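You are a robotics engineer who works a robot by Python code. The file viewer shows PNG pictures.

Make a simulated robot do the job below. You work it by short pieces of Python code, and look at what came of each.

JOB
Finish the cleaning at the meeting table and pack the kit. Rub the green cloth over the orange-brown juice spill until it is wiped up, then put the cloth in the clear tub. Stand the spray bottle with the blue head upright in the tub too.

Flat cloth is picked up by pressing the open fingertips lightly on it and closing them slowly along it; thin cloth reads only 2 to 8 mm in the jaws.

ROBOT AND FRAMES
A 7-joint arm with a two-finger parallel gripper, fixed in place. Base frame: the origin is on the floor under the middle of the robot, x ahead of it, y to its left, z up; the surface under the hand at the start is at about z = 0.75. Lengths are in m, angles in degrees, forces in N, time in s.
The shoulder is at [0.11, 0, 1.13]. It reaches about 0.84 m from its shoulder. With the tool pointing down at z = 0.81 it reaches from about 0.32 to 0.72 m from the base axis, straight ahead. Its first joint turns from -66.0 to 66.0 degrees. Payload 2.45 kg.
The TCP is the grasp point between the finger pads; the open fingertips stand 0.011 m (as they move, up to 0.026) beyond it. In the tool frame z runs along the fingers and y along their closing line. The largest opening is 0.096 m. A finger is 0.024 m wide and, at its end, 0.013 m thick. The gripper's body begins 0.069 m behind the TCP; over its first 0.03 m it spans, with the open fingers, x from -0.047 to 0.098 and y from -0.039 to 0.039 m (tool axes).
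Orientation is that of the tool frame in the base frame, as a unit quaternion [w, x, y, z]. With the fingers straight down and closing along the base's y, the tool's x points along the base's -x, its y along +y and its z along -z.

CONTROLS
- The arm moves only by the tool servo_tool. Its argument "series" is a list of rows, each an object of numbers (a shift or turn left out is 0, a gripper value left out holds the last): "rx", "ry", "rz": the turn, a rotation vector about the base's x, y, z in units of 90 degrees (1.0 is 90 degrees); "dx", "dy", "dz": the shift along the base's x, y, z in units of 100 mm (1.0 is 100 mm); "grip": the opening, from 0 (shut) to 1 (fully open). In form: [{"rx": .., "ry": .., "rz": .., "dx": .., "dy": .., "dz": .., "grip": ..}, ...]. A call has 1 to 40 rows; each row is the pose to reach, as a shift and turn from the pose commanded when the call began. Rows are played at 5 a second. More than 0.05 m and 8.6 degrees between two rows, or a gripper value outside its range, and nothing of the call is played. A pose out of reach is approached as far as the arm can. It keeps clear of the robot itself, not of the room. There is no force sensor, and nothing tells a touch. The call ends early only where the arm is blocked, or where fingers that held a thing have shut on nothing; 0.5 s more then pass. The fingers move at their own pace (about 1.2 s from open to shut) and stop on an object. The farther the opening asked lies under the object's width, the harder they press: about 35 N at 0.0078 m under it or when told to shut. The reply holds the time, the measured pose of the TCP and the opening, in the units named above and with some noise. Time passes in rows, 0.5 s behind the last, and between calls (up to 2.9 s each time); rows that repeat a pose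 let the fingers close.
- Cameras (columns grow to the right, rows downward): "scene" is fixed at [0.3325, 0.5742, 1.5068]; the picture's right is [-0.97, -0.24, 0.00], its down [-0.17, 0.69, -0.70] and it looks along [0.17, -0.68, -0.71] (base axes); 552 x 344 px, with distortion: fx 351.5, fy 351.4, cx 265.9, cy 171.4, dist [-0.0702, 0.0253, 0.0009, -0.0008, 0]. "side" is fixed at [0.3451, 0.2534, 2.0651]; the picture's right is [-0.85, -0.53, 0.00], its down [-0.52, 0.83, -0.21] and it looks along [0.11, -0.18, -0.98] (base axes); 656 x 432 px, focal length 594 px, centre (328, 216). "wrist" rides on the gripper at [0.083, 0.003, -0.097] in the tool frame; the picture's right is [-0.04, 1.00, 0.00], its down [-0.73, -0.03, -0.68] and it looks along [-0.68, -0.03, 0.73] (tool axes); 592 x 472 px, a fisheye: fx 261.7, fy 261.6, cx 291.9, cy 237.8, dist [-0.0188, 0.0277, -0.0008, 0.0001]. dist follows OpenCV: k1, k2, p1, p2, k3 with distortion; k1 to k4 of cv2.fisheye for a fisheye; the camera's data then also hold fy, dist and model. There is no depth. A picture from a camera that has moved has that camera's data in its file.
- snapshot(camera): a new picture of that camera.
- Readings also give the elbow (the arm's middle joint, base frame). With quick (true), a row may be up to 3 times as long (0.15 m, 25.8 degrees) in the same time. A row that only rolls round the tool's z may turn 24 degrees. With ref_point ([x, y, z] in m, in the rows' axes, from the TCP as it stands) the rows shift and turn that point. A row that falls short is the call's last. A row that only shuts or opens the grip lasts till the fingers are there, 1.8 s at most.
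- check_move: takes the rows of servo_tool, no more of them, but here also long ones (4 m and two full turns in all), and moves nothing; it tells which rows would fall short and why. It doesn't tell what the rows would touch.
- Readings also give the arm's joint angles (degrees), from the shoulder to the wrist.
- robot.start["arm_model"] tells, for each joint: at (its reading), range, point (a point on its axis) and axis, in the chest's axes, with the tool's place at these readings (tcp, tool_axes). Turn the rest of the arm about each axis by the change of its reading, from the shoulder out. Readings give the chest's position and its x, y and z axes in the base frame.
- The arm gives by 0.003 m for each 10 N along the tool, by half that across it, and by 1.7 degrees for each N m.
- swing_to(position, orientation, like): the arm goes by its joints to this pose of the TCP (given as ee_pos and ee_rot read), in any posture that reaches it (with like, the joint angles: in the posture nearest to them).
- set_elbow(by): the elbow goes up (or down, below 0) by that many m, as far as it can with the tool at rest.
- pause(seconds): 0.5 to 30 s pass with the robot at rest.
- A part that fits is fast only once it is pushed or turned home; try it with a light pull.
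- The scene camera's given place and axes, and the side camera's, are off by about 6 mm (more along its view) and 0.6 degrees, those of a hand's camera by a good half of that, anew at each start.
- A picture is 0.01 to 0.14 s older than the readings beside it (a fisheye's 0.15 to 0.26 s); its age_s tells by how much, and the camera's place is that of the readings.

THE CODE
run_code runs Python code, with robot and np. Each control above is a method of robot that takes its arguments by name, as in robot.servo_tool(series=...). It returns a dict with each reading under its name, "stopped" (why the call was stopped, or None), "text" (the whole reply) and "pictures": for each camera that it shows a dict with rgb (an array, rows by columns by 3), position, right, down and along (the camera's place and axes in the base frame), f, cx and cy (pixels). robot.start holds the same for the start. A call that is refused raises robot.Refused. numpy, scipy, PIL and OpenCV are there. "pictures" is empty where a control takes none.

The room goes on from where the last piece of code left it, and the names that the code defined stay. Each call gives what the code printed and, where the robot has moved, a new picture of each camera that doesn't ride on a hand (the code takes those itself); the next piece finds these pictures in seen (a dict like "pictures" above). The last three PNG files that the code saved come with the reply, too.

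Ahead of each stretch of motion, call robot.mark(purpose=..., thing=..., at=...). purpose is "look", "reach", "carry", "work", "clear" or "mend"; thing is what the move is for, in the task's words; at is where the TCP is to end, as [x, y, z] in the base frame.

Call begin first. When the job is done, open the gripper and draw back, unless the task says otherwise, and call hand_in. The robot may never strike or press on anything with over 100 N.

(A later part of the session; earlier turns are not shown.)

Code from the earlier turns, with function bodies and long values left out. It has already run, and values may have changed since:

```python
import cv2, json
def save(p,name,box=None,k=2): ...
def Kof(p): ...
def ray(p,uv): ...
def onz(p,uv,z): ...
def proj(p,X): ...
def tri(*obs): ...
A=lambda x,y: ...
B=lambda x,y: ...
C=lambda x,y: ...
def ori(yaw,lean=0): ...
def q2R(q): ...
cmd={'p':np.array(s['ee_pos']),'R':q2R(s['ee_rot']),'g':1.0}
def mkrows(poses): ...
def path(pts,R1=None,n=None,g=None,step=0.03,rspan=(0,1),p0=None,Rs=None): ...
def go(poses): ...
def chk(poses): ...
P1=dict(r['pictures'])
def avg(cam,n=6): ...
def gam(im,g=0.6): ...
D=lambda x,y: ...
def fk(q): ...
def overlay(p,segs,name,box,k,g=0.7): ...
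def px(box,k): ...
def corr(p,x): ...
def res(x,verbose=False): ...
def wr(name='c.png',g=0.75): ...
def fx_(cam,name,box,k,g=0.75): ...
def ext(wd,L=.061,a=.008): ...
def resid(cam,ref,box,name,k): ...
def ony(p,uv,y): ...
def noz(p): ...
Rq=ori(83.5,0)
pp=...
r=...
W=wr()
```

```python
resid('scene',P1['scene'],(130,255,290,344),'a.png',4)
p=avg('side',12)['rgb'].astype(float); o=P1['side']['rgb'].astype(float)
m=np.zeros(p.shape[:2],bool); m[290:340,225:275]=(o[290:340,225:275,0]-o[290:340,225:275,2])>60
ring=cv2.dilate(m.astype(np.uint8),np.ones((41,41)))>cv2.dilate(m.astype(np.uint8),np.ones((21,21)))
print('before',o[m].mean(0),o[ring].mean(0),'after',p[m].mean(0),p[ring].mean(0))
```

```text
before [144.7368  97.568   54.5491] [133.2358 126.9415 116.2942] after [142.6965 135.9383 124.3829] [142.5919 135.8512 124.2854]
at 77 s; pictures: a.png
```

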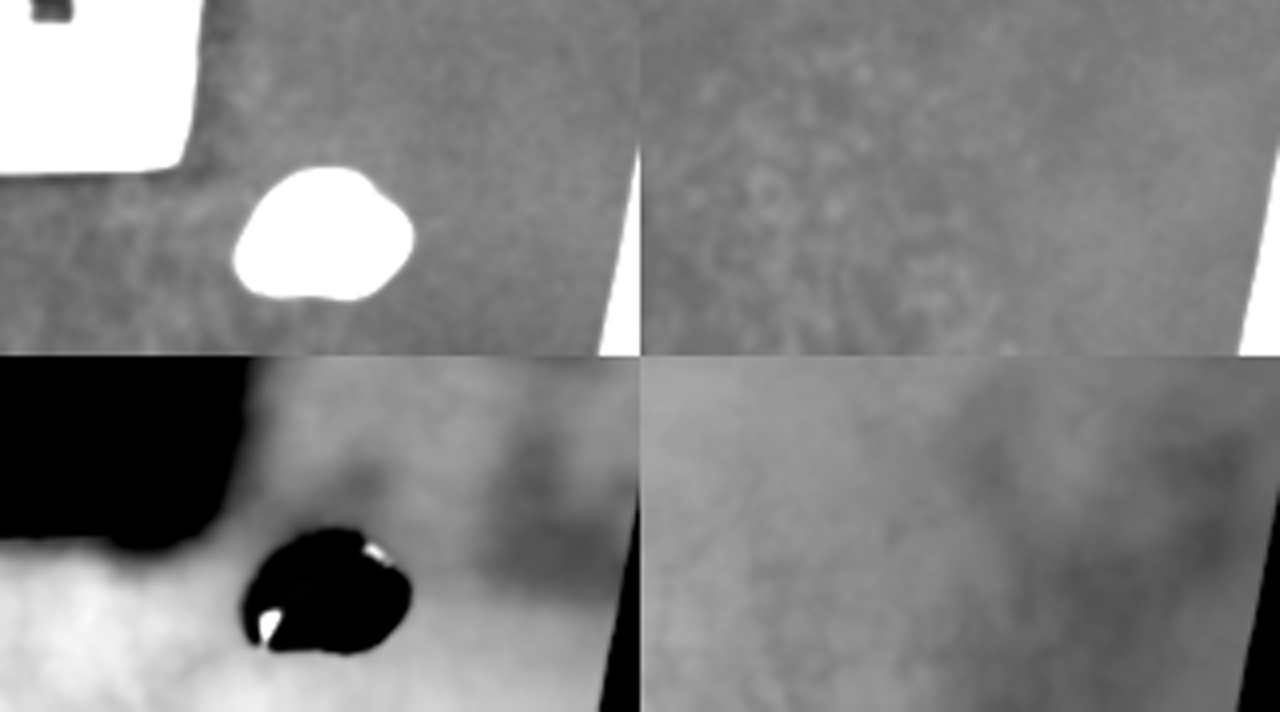

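Request:
hand_in()

```text
Handed in.
```

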